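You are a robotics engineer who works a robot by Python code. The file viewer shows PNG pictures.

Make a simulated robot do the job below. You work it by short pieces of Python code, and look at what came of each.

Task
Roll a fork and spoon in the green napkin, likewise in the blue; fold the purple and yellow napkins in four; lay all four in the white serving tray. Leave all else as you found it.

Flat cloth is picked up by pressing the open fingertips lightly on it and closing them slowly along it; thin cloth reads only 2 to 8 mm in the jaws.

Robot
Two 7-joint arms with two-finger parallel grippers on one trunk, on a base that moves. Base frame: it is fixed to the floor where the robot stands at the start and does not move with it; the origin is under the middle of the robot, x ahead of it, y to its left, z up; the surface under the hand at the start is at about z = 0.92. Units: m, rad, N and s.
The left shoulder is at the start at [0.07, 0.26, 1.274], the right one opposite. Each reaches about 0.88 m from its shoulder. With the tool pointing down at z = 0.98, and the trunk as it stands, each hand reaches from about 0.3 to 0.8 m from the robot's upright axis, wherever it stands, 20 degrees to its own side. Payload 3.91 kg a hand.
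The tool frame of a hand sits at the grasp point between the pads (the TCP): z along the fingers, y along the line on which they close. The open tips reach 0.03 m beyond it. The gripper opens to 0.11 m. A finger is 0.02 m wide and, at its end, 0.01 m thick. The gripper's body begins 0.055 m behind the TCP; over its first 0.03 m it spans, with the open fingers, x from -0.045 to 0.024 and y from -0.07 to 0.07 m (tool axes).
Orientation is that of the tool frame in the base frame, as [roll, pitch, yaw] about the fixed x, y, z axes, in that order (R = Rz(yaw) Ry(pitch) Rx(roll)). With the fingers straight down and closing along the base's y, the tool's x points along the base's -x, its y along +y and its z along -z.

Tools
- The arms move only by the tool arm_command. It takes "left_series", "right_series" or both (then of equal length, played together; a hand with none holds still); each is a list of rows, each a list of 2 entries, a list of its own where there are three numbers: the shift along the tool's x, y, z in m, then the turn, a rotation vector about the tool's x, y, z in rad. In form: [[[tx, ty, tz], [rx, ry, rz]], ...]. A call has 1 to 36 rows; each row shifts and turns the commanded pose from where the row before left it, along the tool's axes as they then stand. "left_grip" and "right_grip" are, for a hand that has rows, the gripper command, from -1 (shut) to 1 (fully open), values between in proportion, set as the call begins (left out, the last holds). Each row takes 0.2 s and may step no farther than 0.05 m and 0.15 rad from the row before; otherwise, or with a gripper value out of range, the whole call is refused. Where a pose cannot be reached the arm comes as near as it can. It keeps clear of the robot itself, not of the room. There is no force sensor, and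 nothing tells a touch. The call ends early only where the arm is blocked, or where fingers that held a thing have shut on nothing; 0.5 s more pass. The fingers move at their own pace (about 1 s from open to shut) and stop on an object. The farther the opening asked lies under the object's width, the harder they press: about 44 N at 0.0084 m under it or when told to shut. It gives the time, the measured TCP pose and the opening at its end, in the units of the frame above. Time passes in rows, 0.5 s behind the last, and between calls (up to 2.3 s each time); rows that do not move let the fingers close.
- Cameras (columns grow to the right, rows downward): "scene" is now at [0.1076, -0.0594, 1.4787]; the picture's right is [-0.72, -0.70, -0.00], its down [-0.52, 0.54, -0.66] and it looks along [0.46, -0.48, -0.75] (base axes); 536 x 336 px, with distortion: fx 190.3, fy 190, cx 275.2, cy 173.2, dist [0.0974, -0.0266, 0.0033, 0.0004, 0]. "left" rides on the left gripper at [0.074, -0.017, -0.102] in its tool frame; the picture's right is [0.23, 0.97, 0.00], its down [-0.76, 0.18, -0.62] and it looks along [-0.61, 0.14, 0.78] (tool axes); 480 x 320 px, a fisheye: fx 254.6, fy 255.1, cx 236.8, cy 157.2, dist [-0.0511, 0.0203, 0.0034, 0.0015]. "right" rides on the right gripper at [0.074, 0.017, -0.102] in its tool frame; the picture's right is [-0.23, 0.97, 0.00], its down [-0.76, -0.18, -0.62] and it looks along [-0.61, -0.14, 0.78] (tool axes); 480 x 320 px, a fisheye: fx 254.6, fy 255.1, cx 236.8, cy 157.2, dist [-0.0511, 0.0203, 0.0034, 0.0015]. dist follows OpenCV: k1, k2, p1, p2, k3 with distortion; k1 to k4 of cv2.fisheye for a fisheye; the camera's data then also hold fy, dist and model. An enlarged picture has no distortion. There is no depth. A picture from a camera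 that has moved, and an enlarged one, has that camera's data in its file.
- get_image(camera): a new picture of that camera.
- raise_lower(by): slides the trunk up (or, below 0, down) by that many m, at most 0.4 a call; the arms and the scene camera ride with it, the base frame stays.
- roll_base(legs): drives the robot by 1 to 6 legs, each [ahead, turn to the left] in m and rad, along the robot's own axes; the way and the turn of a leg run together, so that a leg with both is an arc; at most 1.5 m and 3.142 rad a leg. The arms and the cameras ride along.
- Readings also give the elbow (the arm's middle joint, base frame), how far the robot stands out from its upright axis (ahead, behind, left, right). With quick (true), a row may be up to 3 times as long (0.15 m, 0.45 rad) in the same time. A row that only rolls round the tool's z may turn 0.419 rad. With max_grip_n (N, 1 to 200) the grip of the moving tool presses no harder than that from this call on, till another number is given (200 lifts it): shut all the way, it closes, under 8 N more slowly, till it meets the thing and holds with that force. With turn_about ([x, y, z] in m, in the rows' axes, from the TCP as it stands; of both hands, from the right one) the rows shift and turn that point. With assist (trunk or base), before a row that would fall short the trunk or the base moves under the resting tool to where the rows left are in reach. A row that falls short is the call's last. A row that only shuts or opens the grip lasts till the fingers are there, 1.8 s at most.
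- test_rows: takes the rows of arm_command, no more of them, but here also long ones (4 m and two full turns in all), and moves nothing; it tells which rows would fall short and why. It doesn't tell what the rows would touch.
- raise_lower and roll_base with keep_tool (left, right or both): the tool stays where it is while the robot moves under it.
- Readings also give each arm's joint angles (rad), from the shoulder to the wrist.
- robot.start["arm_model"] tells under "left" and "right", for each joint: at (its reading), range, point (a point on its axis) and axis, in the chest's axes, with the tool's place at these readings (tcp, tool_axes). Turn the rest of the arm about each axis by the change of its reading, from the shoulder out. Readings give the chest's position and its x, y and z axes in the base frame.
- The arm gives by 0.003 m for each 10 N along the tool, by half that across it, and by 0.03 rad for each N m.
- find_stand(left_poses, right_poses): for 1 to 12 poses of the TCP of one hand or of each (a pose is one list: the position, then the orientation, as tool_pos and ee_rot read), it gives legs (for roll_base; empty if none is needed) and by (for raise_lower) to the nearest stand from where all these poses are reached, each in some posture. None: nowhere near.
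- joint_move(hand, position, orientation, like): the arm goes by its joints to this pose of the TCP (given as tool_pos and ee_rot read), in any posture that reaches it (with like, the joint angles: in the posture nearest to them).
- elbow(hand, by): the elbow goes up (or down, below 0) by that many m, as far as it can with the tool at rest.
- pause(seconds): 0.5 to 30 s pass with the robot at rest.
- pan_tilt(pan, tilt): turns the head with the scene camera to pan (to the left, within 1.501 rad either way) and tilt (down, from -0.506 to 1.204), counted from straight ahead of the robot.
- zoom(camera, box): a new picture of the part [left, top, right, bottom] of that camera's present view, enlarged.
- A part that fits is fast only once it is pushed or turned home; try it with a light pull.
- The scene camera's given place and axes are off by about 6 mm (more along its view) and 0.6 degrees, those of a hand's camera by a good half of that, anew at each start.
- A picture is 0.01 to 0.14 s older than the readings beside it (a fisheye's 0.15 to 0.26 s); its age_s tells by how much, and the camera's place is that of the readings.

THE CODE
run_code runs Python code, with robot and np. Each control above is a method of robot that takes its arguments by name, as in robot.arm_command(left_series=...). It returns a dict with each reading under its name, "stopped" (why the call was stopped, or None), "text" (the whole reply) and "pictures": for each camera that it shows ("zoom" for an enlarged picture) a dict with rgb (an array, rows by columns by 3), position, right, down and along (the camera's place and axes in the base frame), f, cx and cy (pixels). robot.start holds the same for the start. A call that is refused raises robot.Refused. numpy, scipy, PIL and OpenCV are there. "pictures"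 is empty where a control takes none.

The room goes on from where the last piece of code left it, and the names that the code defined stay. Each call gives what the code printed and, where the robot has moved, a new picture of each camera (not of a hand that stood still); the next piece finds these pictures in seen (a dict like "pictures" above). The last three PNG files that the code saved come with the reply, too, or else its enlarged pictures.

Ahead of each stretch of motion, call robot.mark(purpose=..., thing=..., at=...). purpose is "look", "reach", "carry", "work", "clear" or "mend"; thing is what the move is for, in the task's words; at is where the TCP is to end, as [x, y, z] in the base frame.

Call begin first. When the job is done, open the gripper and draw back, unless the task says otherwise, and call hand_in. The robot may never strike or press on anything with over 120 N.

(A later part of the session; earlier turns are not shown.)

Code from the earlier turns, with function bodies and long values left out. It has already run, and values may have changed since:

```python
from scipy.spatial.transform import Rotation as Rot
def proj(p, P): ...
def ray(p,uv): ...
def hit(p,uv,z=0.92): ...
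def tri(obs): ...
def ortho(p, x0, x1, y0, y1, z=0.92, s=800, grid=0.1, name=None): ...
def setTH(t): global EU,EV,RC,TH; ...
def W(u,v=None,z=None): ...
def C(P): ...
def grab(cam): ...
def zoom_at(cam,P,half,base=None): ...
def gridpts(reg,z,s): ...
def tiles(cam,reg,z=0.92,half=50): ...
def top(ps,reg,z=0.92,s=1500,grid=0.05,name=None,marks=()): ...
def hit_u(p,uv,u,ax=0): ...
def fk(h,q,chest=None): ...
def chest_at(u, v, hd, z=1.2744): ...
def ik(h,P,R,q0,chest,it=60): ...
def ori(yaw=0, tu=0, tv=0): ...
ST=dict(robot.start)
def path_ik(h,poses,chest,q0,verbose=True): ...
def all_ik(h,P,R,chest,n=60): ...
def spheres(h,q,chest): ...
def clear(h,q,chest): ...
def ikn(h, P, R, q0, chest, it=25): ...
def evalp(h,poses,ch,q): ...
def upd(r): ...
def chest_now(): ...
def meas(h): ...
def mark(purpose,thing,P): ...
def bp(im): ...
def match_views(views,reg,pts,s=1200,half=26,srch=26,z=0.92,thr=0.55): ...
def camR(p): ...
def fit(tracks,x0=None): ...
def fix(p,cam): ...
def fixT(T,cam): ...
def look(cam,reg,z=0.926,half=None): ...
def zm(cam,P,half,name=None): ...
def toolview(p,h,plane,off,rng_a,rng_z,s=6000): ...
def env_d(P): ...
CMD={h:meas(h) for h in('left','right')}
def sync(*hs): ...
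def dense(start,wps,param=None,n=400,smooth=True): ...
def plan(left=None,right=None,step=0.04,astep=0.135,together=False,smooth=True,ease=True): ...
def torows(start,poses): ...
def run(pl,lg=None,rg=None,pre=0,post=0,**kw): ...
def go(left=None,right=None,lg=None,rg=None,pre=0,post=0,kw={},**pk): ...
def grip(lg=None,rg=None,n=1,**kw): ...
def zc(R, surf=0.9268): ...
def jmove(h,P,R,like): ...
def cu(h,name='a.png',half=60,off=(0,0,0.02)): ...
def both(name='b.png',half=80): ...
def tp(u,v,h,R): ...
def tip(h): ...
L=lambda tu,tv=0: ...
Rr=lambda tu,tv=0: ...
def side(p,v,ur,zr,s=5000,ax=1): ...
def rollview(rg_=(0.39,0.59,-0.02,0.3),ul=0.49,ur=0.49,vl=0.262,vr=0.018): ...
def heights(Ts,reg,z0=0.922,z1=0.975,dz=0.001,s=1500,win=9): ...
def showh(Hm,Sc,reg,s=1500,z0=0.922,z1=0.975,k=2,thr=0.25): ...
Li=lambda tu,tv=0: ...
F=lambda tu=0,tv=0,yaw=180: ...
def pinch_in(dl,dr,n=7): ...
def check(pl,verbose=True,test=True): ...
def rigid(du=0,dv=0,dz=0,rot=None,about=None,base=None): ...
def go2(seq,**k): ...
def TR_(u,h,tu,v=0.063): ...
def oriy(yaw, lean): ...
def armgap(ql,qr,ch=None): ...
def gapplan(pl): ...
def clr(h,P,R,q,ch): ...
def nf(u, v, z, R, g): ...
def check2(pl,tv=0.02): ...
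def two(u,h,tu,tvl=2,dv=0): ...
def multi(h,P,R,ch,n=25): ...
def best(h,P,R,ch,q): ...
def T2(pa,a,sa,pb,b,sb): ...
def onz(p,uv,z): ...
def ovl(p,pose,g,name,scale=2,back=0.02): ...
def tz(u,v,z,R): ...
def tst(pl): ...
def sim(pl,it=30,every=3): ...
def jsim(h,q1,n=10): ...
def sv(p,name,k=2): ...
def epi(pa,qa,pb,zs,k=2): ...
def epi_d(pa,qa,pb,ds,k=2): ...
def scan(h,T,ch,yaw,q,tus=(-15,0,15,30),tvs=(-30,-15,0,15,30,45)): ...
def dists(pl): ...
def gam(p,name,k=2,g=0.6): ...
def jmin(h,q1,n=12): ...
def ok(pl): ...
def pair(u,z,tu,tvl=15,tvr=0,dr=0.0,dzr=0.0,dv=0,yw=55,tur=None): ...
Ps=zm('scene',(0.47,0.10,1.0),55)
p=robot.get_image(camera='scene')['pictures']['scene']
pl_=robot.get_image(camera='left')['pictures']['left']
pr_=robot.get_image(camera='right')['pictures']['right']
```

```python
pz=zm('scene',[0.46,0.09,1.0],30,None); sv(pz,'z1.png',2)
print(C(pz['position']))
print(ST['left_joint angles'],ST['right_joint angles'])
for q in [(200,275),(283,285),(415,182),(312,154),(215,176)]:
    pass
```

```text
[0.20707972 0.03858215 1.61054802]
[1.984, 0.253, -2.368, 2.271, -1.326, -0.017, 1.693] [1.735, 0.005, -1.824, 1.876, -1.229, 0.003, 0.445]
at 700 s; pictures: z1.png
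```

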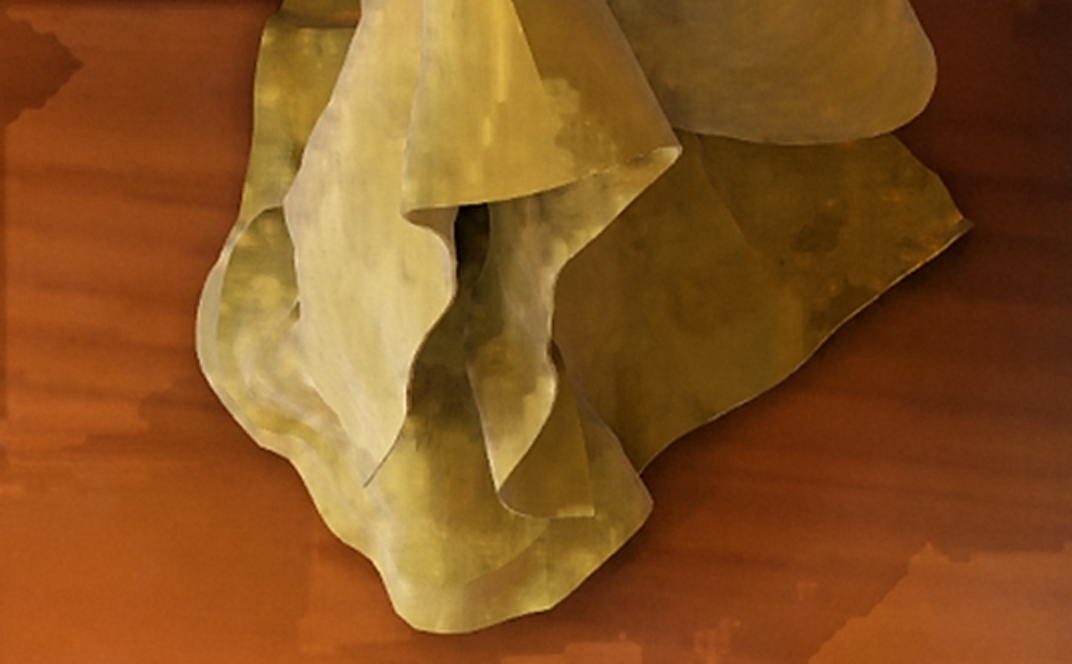

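```python
ch=chest_now();q=np.array(ST['left_joint angles'])
for T in [(0.45,0.0,1.15),(0.47,0.0,1.2),(0.5,-0.05,1.15),(0.47,0.08,1.12)]:
    for yaw in (270,290,310,330,350,10):
        for lean in (62,):
            P,R=tz(*T,oriy(yaw,lean))
            qq,e,m,pts=ikn('left',P,R,q,ch,it=70)
            print(T,yaw,'e%.3f m%.2f'%(e,m),np.round(qq,2),'elb',np.round(pts[3],2),np.round(clear('left',qq,ch)[:3],3))
```

```text
(0.45, 0.0, 1.15) 270 e0.000 m0.40 [ 1.27  0.48 -1.66  2.11 -0.43 -0.09  1.22] elb [0.41 0.49 1.31] [-0.01   0.889  0.155]
(0.45, 0.0, 1.15) 290 e0.000 m0.22 [ 1.16  0.47 -1.64  2.3  -0.36 -0.6   1.34] elb [0.4  0.48 1.27] [-0.004  0.887  0.184]
(0.45, 0.0, 1.15) 310 e0.000 m0.11 [ 0.94  0.37 -1.52  2.4  -0.38 -1.14  1.37] elb [0.38 0.44 1.2 ] [0.04  0.871 0.215]
(0.45, 0.0, 1.15) 330 e0.000 m0.11 [ 1.14  0.13 -1.82  2.4  -0.3  -1.67  1.79] elb [0.44 0.36 1.25] [0.114 0.841 0.161]
(0.45, 0.0, 1.15) 350 e0.448 m0.01 [ 2.65 -0.39 -2.41  2.5  -1.   -0.79  2.99] elb [0.31 0.16 1.71] [0.289 0.943 0.135]
(0.45, 0.0, 1.15) 10 e0.469 m0.01 [ 2.16 -0.39 -2.16  2.39 -1.46 -0.47  2.99] elb [0.42 0.17 1.59] [0.294 0.892 0.162]
(0.47, 0.0, 1.2) 270 e0.000 m0.40 [ 1.4   0.47 -1.65  2.11 -0.44 -0.03  1.35] elb [0.43 0.49 1.35] [-0.009  0.889  0.134]
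(0.47, 0.0, 1.2) 290 e0.000 m0.20 [ 1.36  0.45 -1.65  2.31 -0.42 -0.55  1.56] elb [0.43 0.48 1.34] [-0.004  0.887  0.164]
(0.47, 0.0, 1.2) 310 e0.000 m0.08 [ 1.46  0.27 -1.78  2.43 -0.52 -1.1   2.01] elb [0.46 0.42 1.37] [0.058 0.87  0.14 ]
(0.47, 0.0, 1.2) 330 e0.000 m0.08 [ 1.25  0.13 -1.87  2.43  0.25 -1.67  1.33] elb [0.45 0.37 1.29] [0.111 0.84  0.146]
(0.47, 0.0, 1.2) 350 e0.431 m0.01 [ 2.96 -0.39 -2.14  2.5  -0.96 -0.65  2.99] elb [0.21 0.14 1.75] [0.352 0.91  0.175]
(0.47, 0.0, 1.2) 10 e0.423 m0.01 [ 2.33 -0.39 -1.99  2.31 -1.46 -0.33  2.99] elb [0.38 0.16 1.64] [0.307 0.859 0.157]
(0.5, -0.05, 1.15) 270 e0.000 m0.62 [ 1.3   0.31 -1.65  1.89 -0.43 -0.01  1.24] elb [0.44 0.43 1.31] [0.044 0.839 0.105]
(0.5, -0.05, 1.15) 290 e0.000 m0.43 [ 1.21  0.32 -1.63  2.09 -0.38 -0.52  1.39] elb [0.43 0.43 1.28] [0.044 0.837 0.134]
(0.5, -0.05, 1.15) 310 e0.000 m0.32 [ 1.12  0.23 -1.62  2.19 -0.35 -1.04  1.51] elb [0.43 0.4  1.25] [0.079 0.82  0.165]
(0.5, -0.05, 1.15) 330 e0.000 m0.33 [ 0.89  0.04 -1.41  2.18 -0.77 -1.53  1.8 ] elb [0.4  0.32 1.18] [0.155 0.789 0.194]
(0.5, -0.05, 1.15) 350 e0.307 m0.01 [ 1.84 -0.39 -2.17  2.1  -1.46 -0.88  2.99] elb [0.46 0.18 1.49] [0.284 0.847 0.138]
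(0.5, -0.05, 1.15) 10 e0.350 m0.01 [ 1.84 -0.39 -2.13  1.98 -1.46 -0.66  2.99] elb [0.46 0.18 1.49] [0.284 0.826 0.12 ]
(0.47, 0.08, 1.12) 270 e0.000 m0.47 [ 1.23  0.66 -1.68  2.05 -0.42  0.12  1.06] elb [0.37 0.54 1.31] [-0.026  0.969  0.14 ]
(0.47, 0.08, 1.12) 290 e0.000 m0.27 [ 1.12  0.71 -1.66  2.25 -0.29 -0.35  1.17] elb [0.34 0.55 1.28] [-0.002  0.967  0.169]
(0.47, 0.08, 1.12) 310 e0.000 m0.13 [ 0.9   0.66 -1.56  2.38 -0.14 -0.86  1.11] elb [0.32 0.53 1.22] [0.023 0.95  0.199]
(0.47, 0.08, 1.12) 330 e0.000 m0.06 [ 1.22  0.27 -1.83  2.45 -1.04 -1.56  2.55] elb [0.44 0.42 1.28] [0.062 0.92  0.162]
(0.47, 0.08, 1.12) 350 e0.000 m0.08 [ 1.09  0.2  -1.88  2.38 -0.33 -1.93  2.01] elb [0.42 0.39 1.23] [0.09  0.889 0.175]
(0.47, 0.08, 1.12) 10 e0.443 m0.01 [ 2.58 -0.39 -2.56  2.48 -0.74 -1.3   2.99] elb [0.33 0.16 1.69] [0.312 0.954 0.125]
at 700 s; pictures: none, as the robot has not moved
```

```python
sync('right')
wl=[tz(0.45,0.26,1.14,ori(280,3,5)),tz(0.455,0.13,1.15,oriy(295,30)),tz(0.455,0.015,1.15,oriy(305,58))]
wr=[tz(0.505,0.09,1.22,ori(175,3,5)),tz(0.52,0.0,1.31,ori(155,2,8)),tz(0.54,-0.14,1.345,ori(130,2,12))]
pl=plan(wl,wr,step=0.03,astep=0.11)
tst(pl);sim(pl,every=3);gapplan(pl);dists(pl)
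```

```text
17 every row is in reach
l 0 0.000 0.19 [ 2.01  0.24 -2.37  2.28 -1.27 -0.    1.71] elb [0.44 0.41 1.56] wr [0.44 0.28 1.32] [0.07 1.06 0.16]
l 3 0.000 0.22 [ 2.03  0.29 -2.21  2.29 -1.13  0.03  1.84] elb [0.43 0.43 1.56] wr [0.44 0.25 1.35] [0.05 1.05 0.16]
l 6 0.000 0.19 [ 1.97  0.36 -2.07  2.32 -1.   -0.05  1.97] elb [0.43 0.45 1.54] wr [0.43 0.24 1.36] [0.03 1.05 0.16]
l 9 0.000 0.15 [ 1.85  0.43 -1.96  2.36 -0.88 -0.22  2.06] elb [0.43 0.48 1.5 ] wr [0.42 0.23 1.35] [0.   1.   0.17]
l 12 0.000 0.11 [ 1.68  0.43 -1.87  2.41 -0.75 -0.53  2.09] elb [0.44 0.48 1.44] wr [0.39 0.21 1.32] [0.   0.96 0.16]
l 15 0.000 0.11 [ 1.33  0.39 -1.75  2.41 -0.55 -0.93  1.81] elb [0.43 0.46 1.32] wr [0.36 0.17 1.27] [0.02 0.9  0.17]
l 16 0.000 0.12 [ 1.22  0.39 -1.69  2.4  -0.48 -0.98  1.67] elb [0.42 0.46 1.29] wr [0.35 0.16 1.26] [0.02 0.89 0.18]
r 0 0.000 0.37 [ 1.89 -0.03 -1.99  1.91 -1.02  0.09  0.51] elb [ 0.54 -0.13  1.52] wr [0.49 0.08 1.34] [0.39 0.63 0.06]
r 3 0.000 0.41 [ 2.08  0.01 -1.96  1.96 -0.97  0.24  0.61] elb [ 0.51 -0.15  1.59] wr [0.49 0.08 1.41] [0.39 0.62 0.08]
r 6 0.000 0.49 [ 2.22  0.13 -1.94  2.02 -0.96  0.38  0.74] elb [ 0.49 -0.2   1.64] wr [0.5  0.04 1.48] [0.43 0.59 0.08]
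r 9 0.000 0.42 [ 2.31  0.31 -1.94  2.09 -0.98  0.46  0.84] elb [ 0.48 -0.27  1.66] wr [ 0.51 -0.02  1.52] [0.49 0.52 0.07]
r 12 0.000 0.36 [ 2.38  0.51 -1.96  2.15 -1.03  0.53  0.92] elb [ 0.45 -0.34  1.66] wr [ 0.52 -0.1   1.54] [0.56 0.45 0.08]
r 15 0.000 0.34 [ 2.44  0.71 -2.01  2.17 -1.1   0.57  0.95] elb [ 0.43 -0.41  1.64] wr [ 0.53 -0.17  1.55] [0.64 0.38 0.08]
r 16 0.000 0.34 [ 2.45  0.74 -2.02  2.17 -1.12  0.58  0.95] elb [ 0.42 -0.42  1.64] wr [ 0.53 -0.18  1.55] [0.65 0.37 0.08]
arm gap min 0.043 at row 4, end 0.259
[0.29  0.263 0.239 0.219 0.205 0.203 0.208 0.215 0.222 0.23  0.237 0.243
 0.248 0.253 0.258 0.262 0.263]
at 700 s; pictures: scene
```

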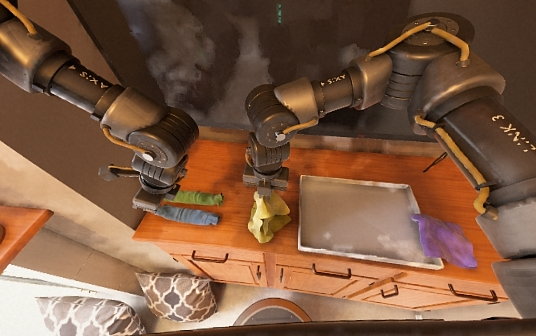

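```python
wl=[tz(0.46,0.28,1.13,ori(280,4,22)),tz(0.475,0.15,1.135,ori(292,8,-3)),tz(0.475,0.05,1.145,oriy(302,32)),tz(0.465,-0.025,1.15,oriy(308,58))]
wr=[tz(0.505,0.08,1.21,ori(175,3,5)),tz(0.52,-0.02,1.30,ori(155,2,8)),tz(0.545,-0.18,1.345,ori(130,2,12))]
pl=plan(wl,wr,step=0.03,astep=0.11)
pl['left']=[CMD['left']]*3+pl['left'];pl['right']=pl['right']+[pl['right'][-1]]*3
tst(pl);sim(pl,every=3);gapplan(pl);dists(pl)
```

```text
22 every row is in reach
l 0 0.000 0.16 [ 2.    0.23 -2.4   2.27 -1.29 -0.02  1.7 ] elb [0.44 0.41 1.55] wr [0.44 0.29 1.31] [0.07 1.06 0.16]
l 3 0.000 0.18 [ 2.01  0.21 -2.39  2.27 -1.27 -0.    1.74] elb [0.44 0.4  1.55] wr [0.44 0.28 1.32] [0.08 1.06 0.16]
l 6 0.000 0.28 [ 2.02  0.07 -2.28  2.23 -1.19  0.05  1.97] elb [0.45 0.35 1.56] wr [0.45 0.21 1.33] [0.13 1.   0.15]
l 9 0.000 0.31 [ 2.    0.09 -2.14  2.2  -1.09  0.02  2.12] elb [0.45 0.35 1.56] wr [0.45 0.18 1.34] [0.12 0.98 0.14]
l 12 0.000 0.31 [ 1.93  0.14 -2.02  2.2  -0.99 -0.11  2.25] elb [0.46 0.37 1.54] wr [0.44 0.16 1.35] [0.11 0.96 0.14]
l 15 0.000 0.26 [ 1.81  0.18 -1.92  2.25 -0.89 -0.35  2.34] elb [0.46 0.39 1.5 ] wr [0.42 0.15 1.34] [0.09 0.91 0.14]
l 18 0.000 0.21 [ 1.63  0.18 -1.85  2.31 -0.8  -0.73  2.3 ] elb [0.47 0.39 1.43] wr [0.39 0.14 1.3 ] [0.09 0.88 0.13]
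l 21 0.000 0.20 [ 1.26  0.23 -1.71  2.32 -0.58 -1.07  1.85] elb [0.45 0.4  1.3 ] wr [0.35 0.12 1.26] [0.07 0.84 0.15]
r 0 0.000 0.37 [ 1.89 -0.03 -1.99  1.91 -1.02  0.08  0.51] elb [ 0.54 -0.13  1.52] wr [0.49 0.08 1.34] [0.39 0.63 0.06]
r 3 0.000 0.43 [ 2.07  0.02 -1.97  1.98 -0.98  0.22  0.61] elb [ 0.52 -0.15  1.59] wr [0.49 0.07 1.41] [0.4  0.62 0.08]
r 6 0.000 0.45 [ 2.2   0.15 -1.95  2.06 -0.96  0.33  0.73] elb [ 0.5  -0.2   1.63] wr [0.5  0.03 1.46] [0.44 0.59 0.08]
r 9 0.000 0.38 [ 2.29  0.33 -1.95  2.13 -0.98  0.42  0.81] elb [ 0.48 -0.27  1.65] wr [ 0.51 -0.03  1.5 ] [0.49 0.52 0.08]
r 12 0.000 0.34 [ 2.36  0.51 -1.97  2.18 -1.02  0.49  0.86] elb [ 0.46 -0.34  1.65] wr [ 0.52 -0.1   1.53] [0.56 0.45 0.07]
r 15 0.000 0.33 [ 2.43  0.69 -2.01  2.18 -1.1   0.56  0.86] elb [ 0.43 -0.41  1.64] wr [ 0.53 -0.17  1.55] [0.63 0.38 0.07]
r 18 0.000 0.29 [ 2.48  0.83 -2.07  2.16 -1.18  0.59  0.82] elb [ 0.4  -0.45  1.62] wr [ 0.54 -0.22  1.55] [0.69 0.34 0.07]
r 21 0.000 0.29 [ 2.48  0.83 -2.07  2.16 -1.18  0.59  0.82] elb [ 0.4  -0.45  1.62] wr [ 0.54 -0.22  1.55] [0.69 0.34 0.07]
arm gap min 0.039 at row 6, end 0.254
[0.305 0.308 0.315 0.311 0.296 0.286 0.279 0.275 0.274 0.273 0.272 0.272
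 0.274 0.278 0.281 0.284 0.287 0.292 0.288 0.277 0.266 0.262]
at 700 s; pictures: scene
```

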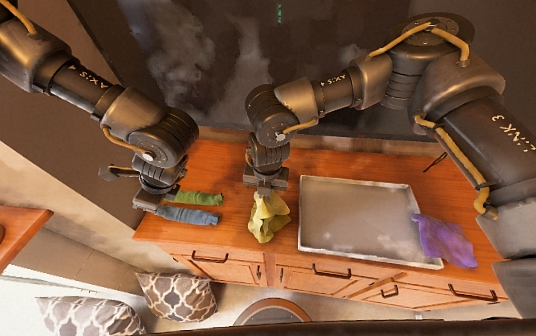

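```python
pl=plan(wl,wr,step=0.03,astep=0.11)
pl['left']=[CMD['left']]*5+pl['left'];pl['right']=pl['right']+[pl['right'][-1]]*5
gapplan(pl);print(ok(pl))
mark('mend','yellow napkin',pl['left'][-1][0])
run(pl,lg=0.02)
upd(robot.pause(seconds=3))
ps=zm('scene',[0.52,-0.14,1.18],55,None);sv(ps,'z1.png',2)
pl_=robot.get_image(camera='left')['pictures']['left'];gam(pl_,'l.png',2,0.7)
```

```text
arm gap min 0.064 at row 1, end 0.254
(True, 'every row is in reach')
left t706.1 at [ 0.4513 -0.009   1.1633] dev mm [-1.2 -0.   0.6] rot [-0.003  0.004 -0.004] w 0.0218 elb [0.46 0.4  1.32] cl [0.077 0.845 0.145]
right t706.1 at [ 0.5433 -0.1872  1.366 ] dev mm [-0.9 -2.2 -2.5] rot [ 0.001  0.    -0.001] w 0.0111 elb [ 0.41 -0.46  1.61] cl [0.691 0.332 0.076]
at 709 s; pictures: scene, right, left, z1.png, l.png
```

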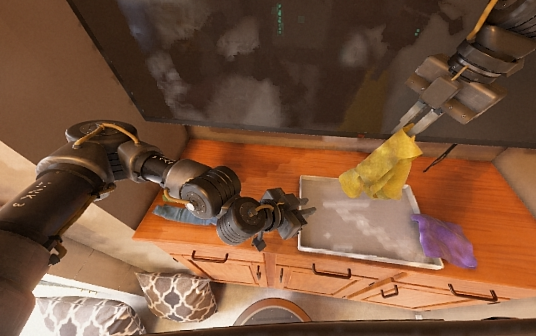

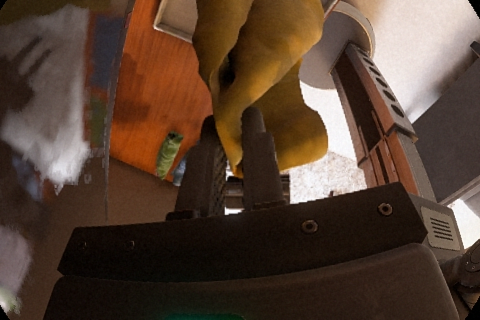

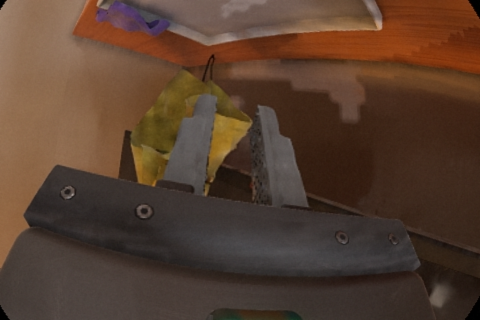

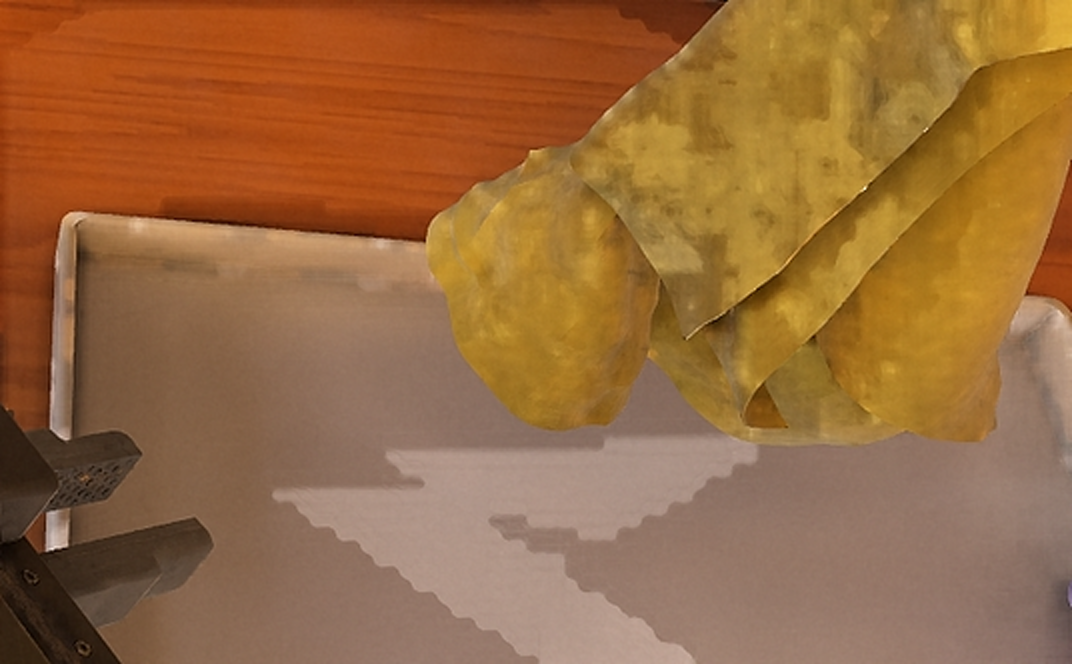

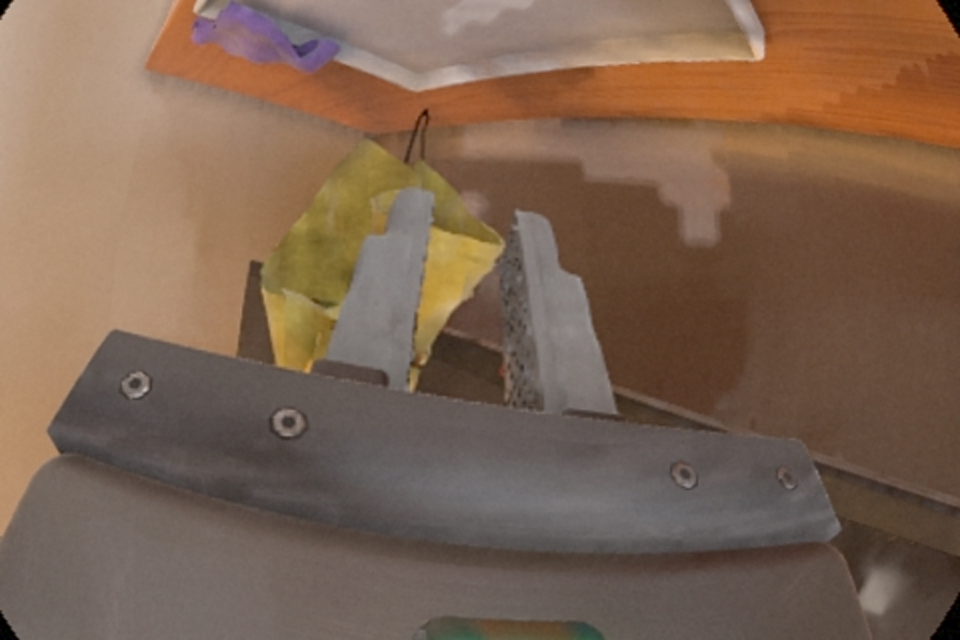

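```python
ps=zm('scene',[0.52,-0.17,1.20],45,None);sv(ps,'z1.png',2)
r=robot.zoom(camera='left',box=[110,55,290,205]);
pL=zm('left',[0.54,-0.19,1.15],75,None);gam(pL,'l.png',2,0.7)
print(pL['rgb'].shape,ps['rgb'].shape)
```

```text
(480, 480, 3) (332, 536, 3)
at 709 s; pictures: z1.png, l.png
```

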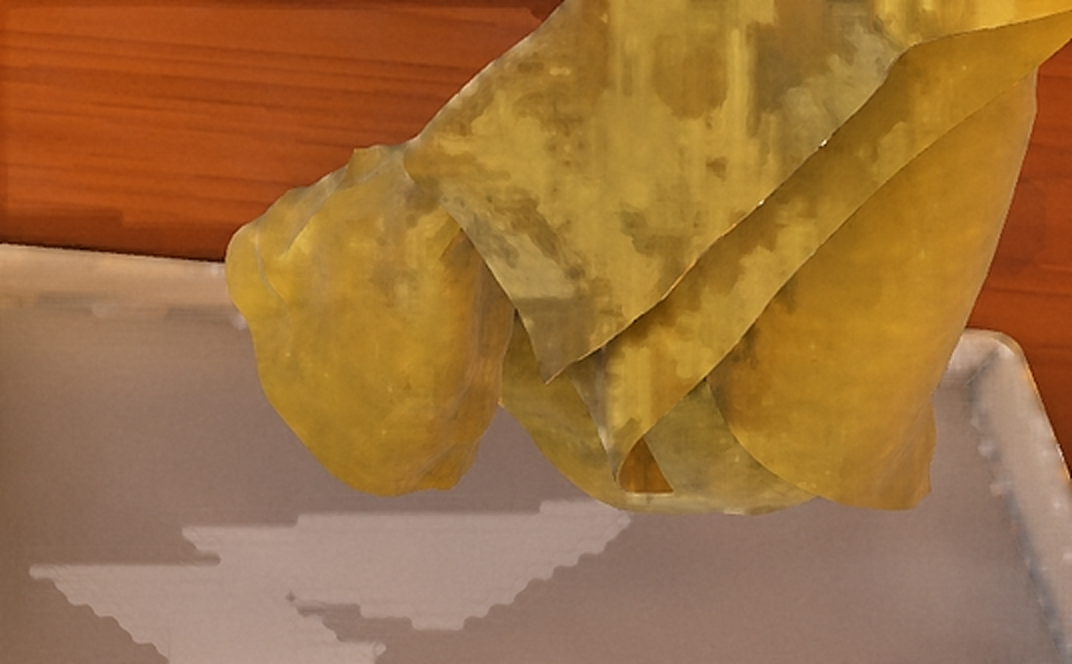

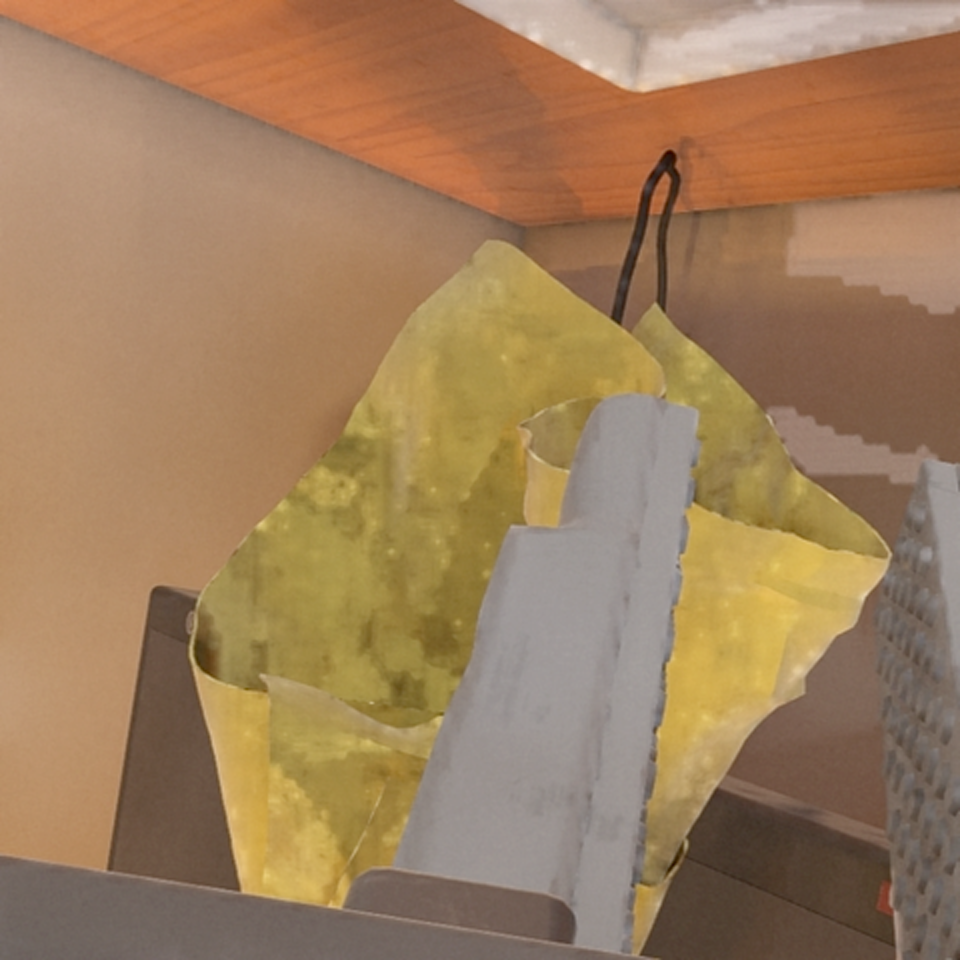

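```python
B=T2(ps,(546,382),0.5,pL,(262,677),0.5)
for q in [(546,382),(672,492),(618,480),(460,225),(405,160),(690,270),(820,145)]:
    print(q);epi_d(ps,q,pL,[0.50,0.53,0.56,0.59,0.62])
```

```text
[ 0.4919 -0.1699  1.1972] [array([15.9, 34.6]), array([37. , 21.9])]
(546, 382)
   [ 0.481 -0.147  1.236] [302. 949.]
   [ 0.498 -0.158  1.213] [377. 816.]
   [ 0.514 -0.169  1.191] [443. 699.]
   [ 0.531 -0.181  1.168] [501. 596.]
   [ 0.547 -0.192  1.146] [553. 504.]
(672, 492)
   [ 0.46  -0.169  1.232] [143. 897.]
   [ 0.476 -0.181  1.21 ] [219. 765.]
   [ 0.491 -0.193  1.187] [287. 648.]
   [ 0.506 -0.206  1.164] [346. 545.]
   [ 0.521 -0.218  1.142] [399. 453.]
(618, 480)
   [ 0.464 -0.16   1.23 ] [181. 898.]
   [ 0.479 -0.172  1.207] [258. 763.]
   [ 0.494 -0.184  1.184] [326. 645.]
   [ 0.51  -0.196  1.161] [387. 540.]
   [ 0.525 -0.208  1.139] [440. 447.]
(460, 225)
   [ 0.509 -0.13   1.249] [ 470. 1039.]
   [ 0.527 -0.14   1.227] [541. 910.]
   [ 0.545 -0.15   1.206] [603. 797.]
   [ 0.563 -0.16   1.184] [658. 697.]
   [ 0.581 -0.171  1.162] [707. 607.]
(405, 160)
   [ 0.52  -0.119  1.254] [ 549. 1080.]
   [ 0.539 -0.129  1.233] [619. 952.]
   [ 0.558 -0.138  1.211] [680. 839.]
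   [ 0.577 -0.148  1.19 ] [735. 738.]
   [ 0.595 -0.157  1.168] [783. 649.]
(690, 270)
   [ 0.495 -0.169  1.258] [ 303. 1018.]
   [ 0.512 -0.181  1.237] [370. 898.]
   [ 0.53  -0.193  1.216] [430. 792.]
   [ 0.547 -0.206  1.194] [483. 698.]
   [ 0.564 -0.218  1.173] [530. 614.]
(820, 145)
   [ 0.509 -0.186  1.281] [ 313. 1087.]
   [ 0.527 -0.199  1.261] [375. 976.]
   [ 0.546 -0.213  1.242] [430. 878.]
   [ 0.564 -0.226  1.222] [478. 791.]
   [ 0.582 -0.24   1.202] [522. 713.]
at 709 s; pictures: none, as the robot has not moved
```

```python
G=tip('right');print('grip',G,'cam',C(pL['position']))
def ray_pts(p,q,ds,k=2):
    d=RC.T@ray(p,np.array(q,float)/k)[0];o=C(p['position'])
    return [o+d*s for s in ds]
for nm,q in [('D',(490,240)),('C',(655,305)),('Dl',(195,640)),('Dr',(662,385)),('Cr',(890,555)),('lobe',(520,428)),('step',(805,695))]:
    print(nm)
    for X in ray_pts(pL,q,[0.22,0.25,0.28,0.31,0.34,0.37]):
        print('  ',np.round(X,3),'%.3f'%np.linalg.norm(X-G),np.round(proj(ps,W(X))*2))
pR=zm('right',[0.54,-0.19,1.12],110,None);gam(pR,'r.png',2,0.6)
```

```text
grip [ 0.54407501 -0.18208226  1.34264169] cam [0.36332192 0.07957513 1.15610459]
D
   [ 0.471 -0.108  1.114] 0.252 [191. 686.]
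   [ 0.486 -0.133  1.108] 0.247 [286. 654.]
   [ 0.5   -0.159  1.102] 0.246 [377. 622.]
   [ 0.515 -0.184  1.096] 0.248 [465. 592.]
   [ 0.53 -0.21  1.09] 0.254 [548. 563.]
   [ 0.544 -0.235  1.085] 0.263 [629. 535.]
C
   [ 0.492 -0.094  1.117] 0.248 [132. 594.]
   [ 0.51  -0.118  1.111] 0.242 [218. 552.]
   [ 0.528 -0.142  1.106] 0.241 [300. 512.]
   [ 0.545 -0.165  1.101] 0.242 [379. 473.]
   [ 0.563 -0.189  1.095] 0.248 [454. 437.]
   [ 0.58  -0.213  1.09 ] 0.257 [526. 402.]
Dl
   [ 0.444 -0.124  1.179] 0.200 [360. 668.]
   [ 0.455 -0.151  1.183] 0.185 [493. 627.]
   [ 0.466 -0.179  1.186] 0.175 [624. 587.]
   [ 0.477 -0.207  1.189] 0.169 [754. 547.]
   [ 0.489 -0.234  1.192] 0.169 [883. 507.]
   [ 0.5   -0.262  1.195] 0.173 [1010.  468.]
Dr
   [ 0.496 -0.094  1.128] 0.237 [139. 558.]
   [ 0.514 -0.117  1.124] 0.230 [227. 511.]
   [ 0.532 -0.141  1.12 ] 0.226 [312. 467.]
   [ 0.55  -0.164  1.116] 0.227 [392. 424.]
   [ 0.569 -0.188  1.113] 0.231 [470. 383.]
   [ 0.587 -0.212  1.109] 0.239 [544. 344.]
Cr
   [ 0.527 -0.068  1.146] 0.228 [ 40. 401.]
   [ 0.549 -0.088  1.145] 0.219 [116. 337.]
   [ 0.571 -0.108  1.144] 0.214 [189. 277.]
   [ 0.593 -0.128  1.142] 0.214 [259. 219.]
   [ 0.616 -0.148  1.141] 0.217 [325. 164.]
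   [ 0.638 -0.168  1.139] 0.224 [389. 111.]
lobe
   [ 0.48  -0.106  1.139] 0.227 [208. 599.]
   [ 0.496 -0.131  1.137] 0.217 [308. 555.]
   [ 0.512 -0.156  1.134] 0.212 [404. 513.]
   [ 0.528 -0.182  1.132] 0.211 [497. 472.]
   [ 0.544 -0.207  1.13 ] 0.214 [586. 432.]
   [ 0.56  -0.232  1.127] 0.222 [673. 394.]
step
   [ 0.52  -0.074  1.171] 0.205 [ 89. 367.]
   [ 0.542 -0.095  1.173] 0.191 [175. 297.]
   [ 0.563 -0.116  1.175] 0.182 [257. 229.]
   [ 0.585 -0.136  1.177] 0.177 [337. 164.]
   [ 0.606 -0.157  1.179] 0.177 [414. 101.]
   [ 0.628 -0.178  1.181] 0.182 [488.  40.]
at 709 s; pictures: r.png
```

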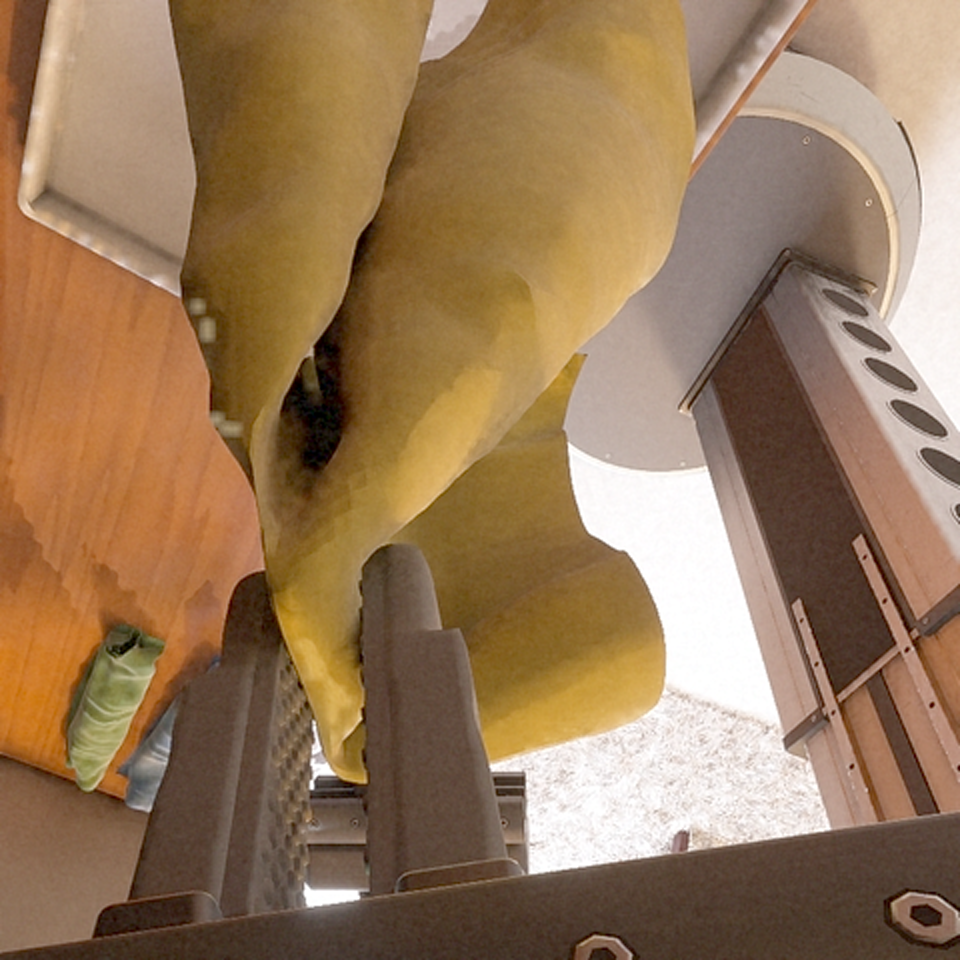

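```python
Rn=Rot.from_euler('z',-90,degrees=True).as_matrix()@CMD['right'][1]
wr=[tz(0.535,-0.155,1.345,Rn)]
wl=[tz(0.474,-0.044,1.232,oriy(310,62))]
pl=plan(wl,wr,step=0.02,astep=0.11)
tst(pl);sim(pl,every=4);gapplan(pl)
```

```text
16 every row is in reach
l 0 0.000 0.19 [ 1.3   0.22 -1.74  2.32 -0.55 -1.07  1.87] elb [0.45 0.4  1.31] wr [0.35 0.12 1.27] [0.08 0.84 0.15]
l 4 0.000 0.17 [ 1.39  0.17 -1.74  2.34 -0.65 -1.08  2.06] elb [0.47 0.38 1.34] wr [0.35 0.11 1.28] [0.09 0.84 0.13]
l 8 0.000 0.16 [ 1.53  0.12 -1.79  2.36 -0.67 -1.08  2.24] elb [0.48 0.36 1.39] wr [0.35 0.11 1.3 ] [0.11 0.83 0.12]
l 12 0.000 0.14 [ 1.67  0.06 -1.84  2.37 -0.68 -1.08  2.41] elb [0.48 0.34 1.44] wr [0.35 0.1  1.32] [0.13 0.83 0.12]
l 15 0.000 0.14 [ 1.75  0.03 -1.86  2.37 -0.68 -1.07  2.5 ] elb [0.48 0.33 1.47] wr [0.35 0.1  1.33] [0.15 0.83 0.12]
r 0 0.000 0.29 [ 2.48  0.83 -2.06  2.17 -1.18  0.58  0.88] elb [ 0.4  -0.45  1.62] wr [ 0.54 -0.22  1.55] [0.69 0.34 0.08]
r 4 0.000 0.28 [ 2.5   0.8  -2.05  2.24 -1.17  0.5   1.39] elb [ 0.4  -0.44  1.63] wr [ 0.52 -0.21  1.55] [0.69 0.35 0.08]
r 8 0.000 0.23 [ 2.53  0.73 -2.05  2.29 -1.17  0.45  1.88] elb [ 0.4  -0.42  1.65] wr [ 0.5  -0.19  1.55] [0.68 0.37 0.08]
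r 12 0.000 0.21 [ 2.55  0.64 -2.07  2.3  -1.17  0.44  2.36] elb [ 0.41 -0.39  1.67] wr [ 0.49 -0.16  1.55] [0.65 0.4  0.09]
r 15 0.000 0.21 [ 2.56  0.57 -2.09  2.3  -1.17  0.45  2.65] elb [ 0.41 -0.37  1.68] wr [ 0.49 -0.15  1.55] [0.64 0.42 0.1 ]
arm gap min 0.139 at row 15, end 0.139
at 709 s; pictures: scene
```

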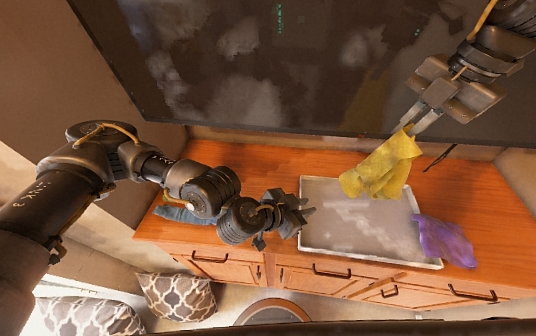

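```python
wr=[tz(0.55,-0.175,1.345,Rn)]
wl=[tz(0.489,-0.064,1.232,oriy(310,62))]
pl=plan(wl,wr,step=0.02,astep=0.11);print(ok(pl))
mark('mend','yellow napkin',pl['left'][-1][0])
run(pl)
upd(robot.pause(seconds=4))
ps=zm('scene',[0.53,-0.125,1.20],40,None);sv(ps,'z1.png',2)
pL=zm('left',[0.53,-0.12,1.20],80,None);gam(pL,'l.png',2,0.7)
```

```text
(True, 'every row is in reach')
left t712.8 at [ 0.4739 -0.0477  1.243 ] dev mm [-1.5  0.1 -0.3] rot [-0.005 -0.001  0.004] w 0.0218 elb [0.48 0.33 1.45] cl [0.151 0.806 0.118]
right t712.8 at [ 0.5445 -0.1763  1.3668] dev mm [-0.5 -2.2 -1.7] rot [ 0.004  0.003 -0.   ] w 0.011 elb [ 0.41 -0.4   1.67] cl [0.658 0.394 0.082]
at 717 s; pictures: scene, right, left, z1.png, l.png
```

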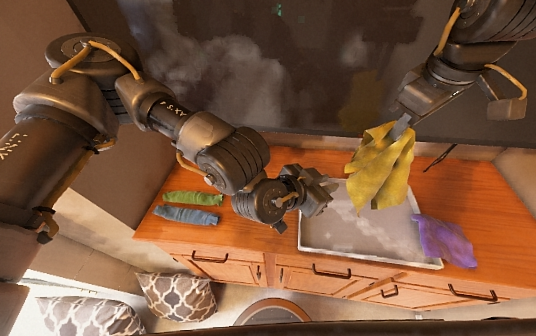

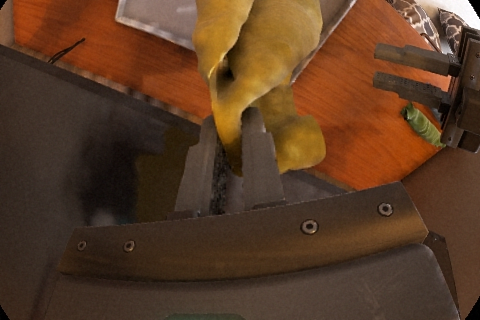

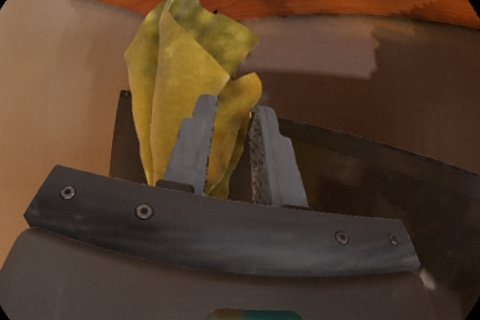

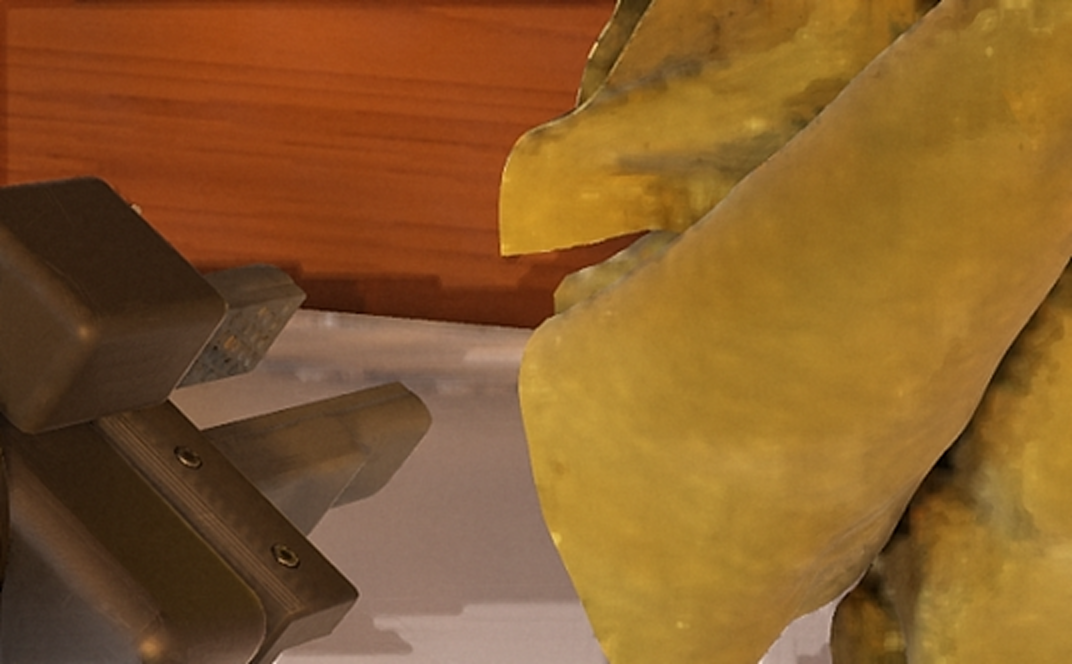

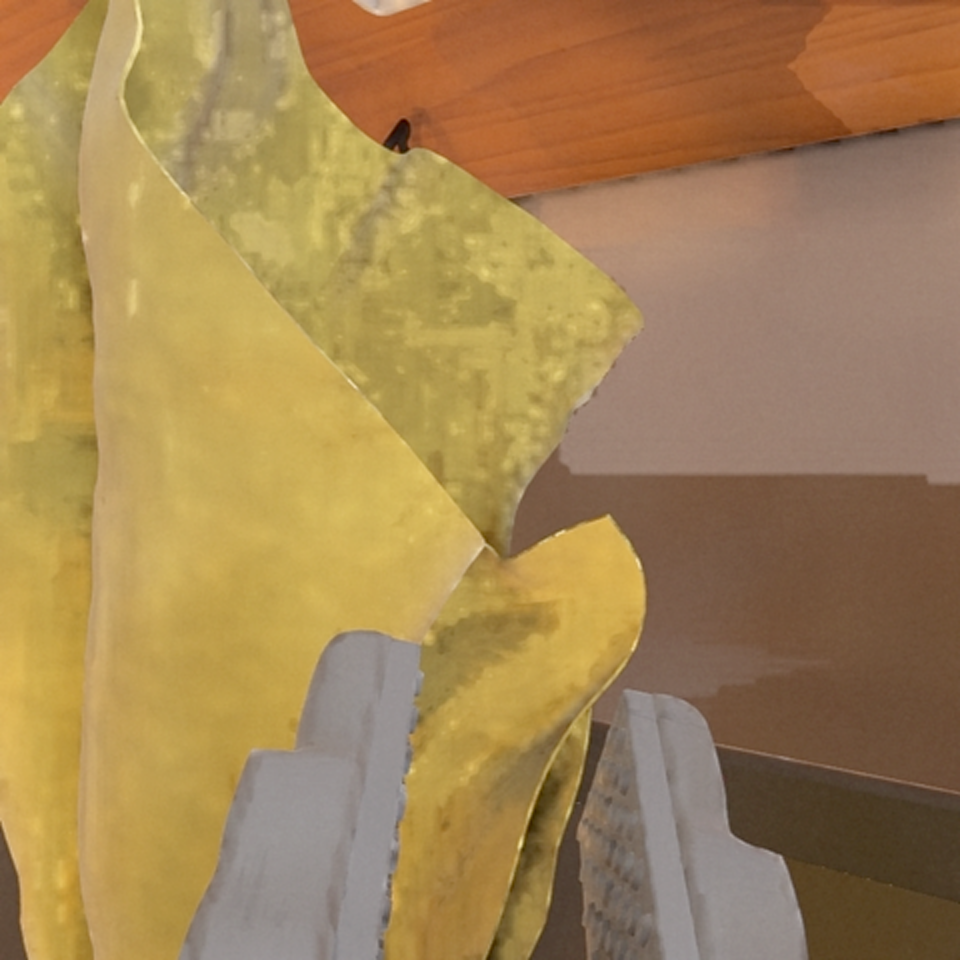

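```python
A=T2(ps,(503,256),0.5,pL,(609,515),0.5)
def match(pa,qa,pb,poly,k=2):
    # point qa of pa, matched with the polyline poly in pb (both in k-times pixels)
    d=RC.T@ray(pa,np.array(qa,float)/k)[0];o=C(pa['position'])
    poly=np.array(poly,float);dd=np.vstack([np.linspace(poly[i],poly[i+1],60) for i in range(len(poly)-1)])
    bst=None
    for s in np.arange(0.05,0.9,0.0005):
        X=o+d*s;uv=np.array(proj(pb,W(X))).reshape(2)*k
        e=np.linalg.norm(dd-uv,axis=1).min()
        if bst is None or e<bst[0]: bst=(e,X,uv)
    print(qa,'->',np.round(bst[1],4),'err %.1f'%bst[0],np.round(bst[2]));return bst[1]
e1=[(609,515),(632,545),(645,590),(642,635),(620,680),(585,712),(545,780),(515,860),(490,960)]
e2=[(609,515),(560,530),(510,558)]
for q in [(499,210),(505,165),(525,135),(575,110),(610,80),(650,5)]: match(ps,q,pL,e1)
for q in [(570,247),(640,232)]: match(ps,q,pL,e2)
print(tip('left'))
```

```text
[ 0.5616 -0.1209  1.1866] [array([0.5, 0.6]), array([0.7, 0.4])]
(499, 210) -> [ 0.5694 -0.119   1.1927] err 0.3 [637. 561.]
(505, 165) -> [ 0.5351 -0.1015  1.2453] err 0.3 [522. 840.]
(525, 135) -> [ 0.5358 -0.1029  1.2535] err 0.1 [509. 885.]
(575, 110) -> [ 0.5967 -0.1371  1.1966] err 0.1 [644. 604.]
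(610, 80) -> [ 0.5791 -0.1332  1.2251] err 0.2 [576. 727.]
(650, 5) -> [ 0.5592 -0.1247  1.2668] err 0.5 [497. 930.]
(570, 247) -> [ 0.5639 -0.1342  1.1892] err 0.4 [562. 530.]
(640, 232) -> [ 0.5649 -0.1471  1.1949] err 0.2 [513. 556.]
[ 0.48747125 -0.06360177  1.23183674]
at 717 s; pictures: none, as the robot has not moved
```

```python
lobe=T2(ps,(528,345),0.5,pL,(485,545),0.5)
def rollz(R,deg): return R@Rot.from_euler('z',deg,degrees=True).as_matrix()
Rg=oriy(275,72)
for s in (-20,20): print(s,np.round(rollz(Rg,s)[:,1],2))
Rg=[rollz(Rg,s) for s in (-20,20)];Rg=max(Rg,key=lambda R:abs(R[:,1]@np.array([-0.63,0.16,0.75])))
print(np.round(Rg,2))
Tg=np.array([0.5695,-0.137,1.1955]);Pg=tz(*Tg,Rg)
ovl(ps,Pg,0.028,'z1.png');ovl(pL,Pg,0.028,'l.png')
pl=plan([tz(0.535,-0.068,1.222,oriy(290,68)),tz(*(Tg-0.045*Rg[:,2]),Rg)],None,step=0.02,astep=0.11)
tst(pl);sim(pl,every=3)
```

```text
[ 0.5288 -0.1182  1.1995] [array([-0.6, -0.9]), array([-1.1, -0.7])]
-20 [ 0.93  0.19 -0.33]
20 [ 0.95 -0.02  0.33]
[[-0.37  0.93  0.08]
 [ 0.26  0.19 -0.95]
 [-0.89 -0.33 -0.31]]
8 every row is in reach
l 0 0.000 0.25 [ 1.54  0.11 -1.7   2.26 -0.63 -0.97  2.14] elb [0.48 0.36 1.4 ] wr [0.38 0.09 1.33] [0.12 0.81 0.12]
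l 3 0.000 0.47 [ 1.3   0.29 -1.54  2.04 -0.39 -0.44  1.46] elb [0.45 0.42 1.32] wr [0.47 0.12 1.3 ] [0.05 0.82 0.1 ]
l 6 0.000 0.64 [ 1.25  0.24 -1.48  1.76 -0.41 -0.02  1.56] elb [0.45 0.4  1.3 ] wr [0.54 0.11 1.28] [0.07 0.8  0.05]
l 7 0.000 0.62 [ 1.24  0.22 -1.48  1.71 -0.41  0.04  1.57] elb [0.45 0.4  1.3 ] wr [0.55 0.11 1.28] [0.08 0.8  0.05]
at 717 s; pictures: scene, z1.png, l.png
```

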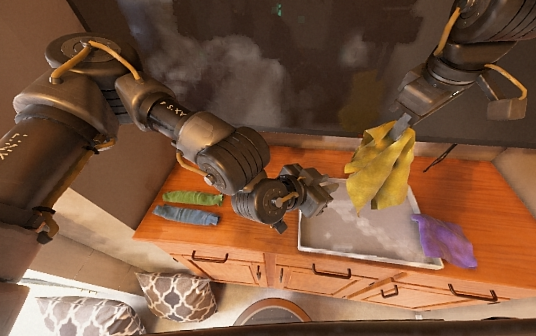

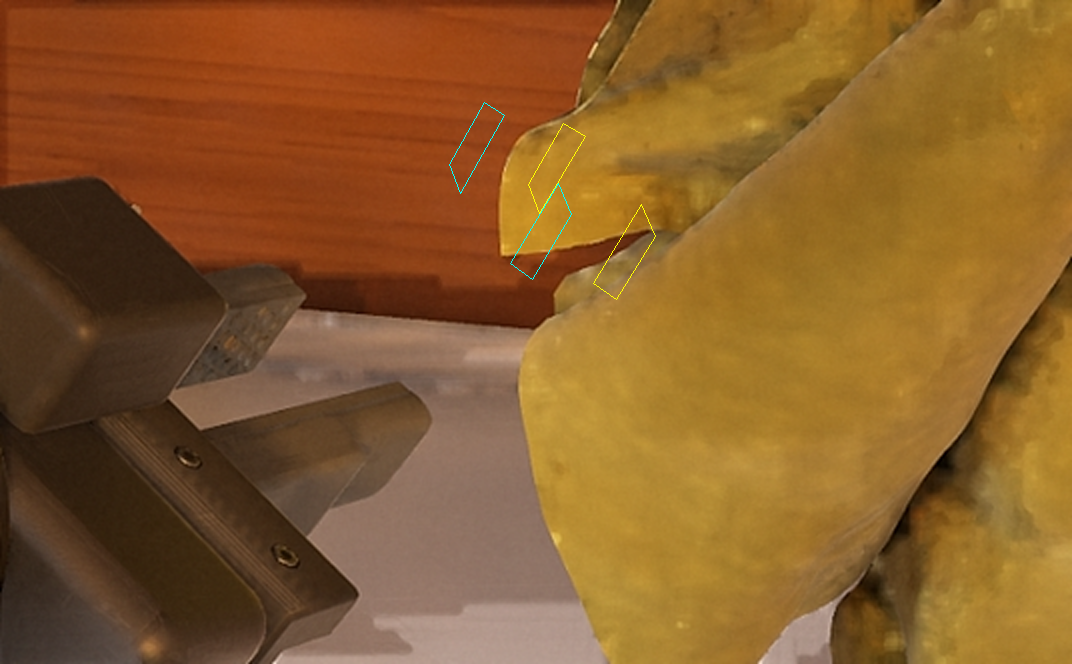

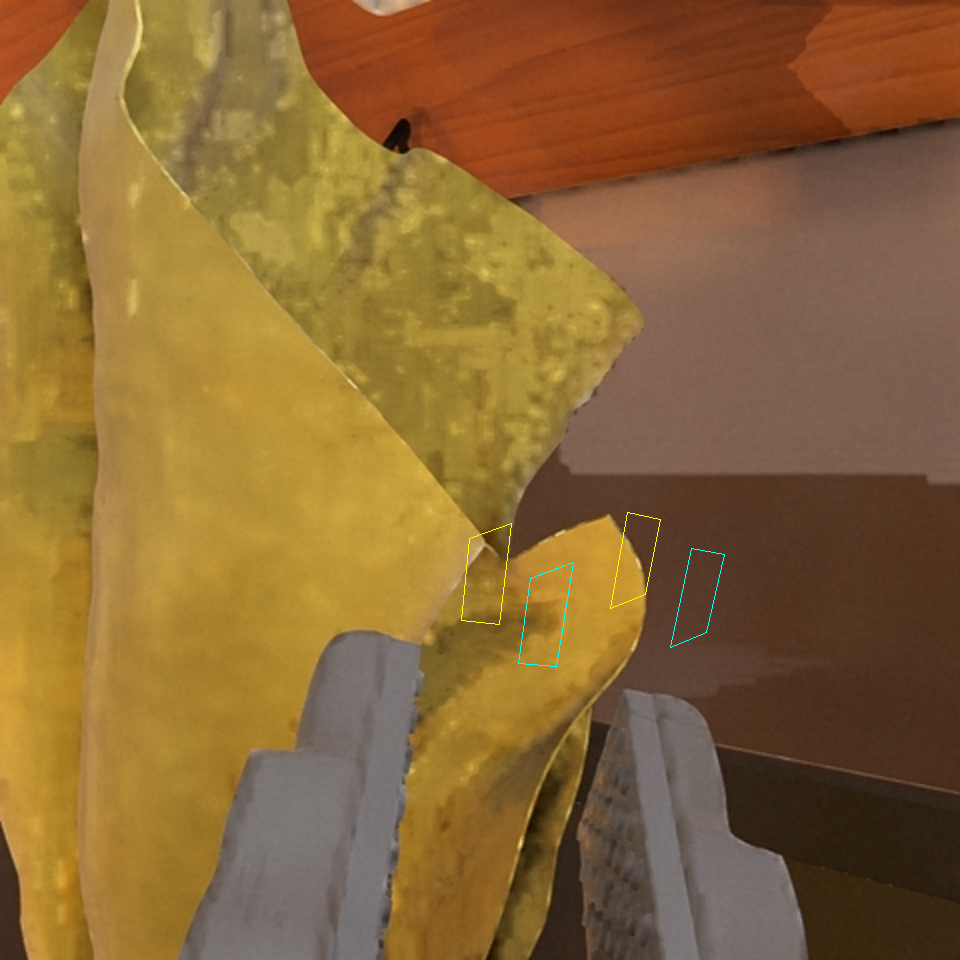

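```python
mark('mend','yellow napkin',Pg[0])
run(pl,lg=0.026)
ps=zm('scene',[0.56,-0.125,1.20],35,None);ovl(ps,Pg,0.027,'z1.png')
pL=zm('left',[0.565,-0.125,1.20],80,None);ovl(pL,Pg,0.027,'l.png')
```

```text
left t718.9 at [ 0.5625 -0.0708  1.2172] dev mm [-1.2  0.9  0.4] rot [-0.001  0.001 -0.   ] w 0.0259 elb [0.46 0.4  1.32] cl [0.076 0.798 0.047]
at 719 s; pictures: scene, left, z1.png, l.png
```

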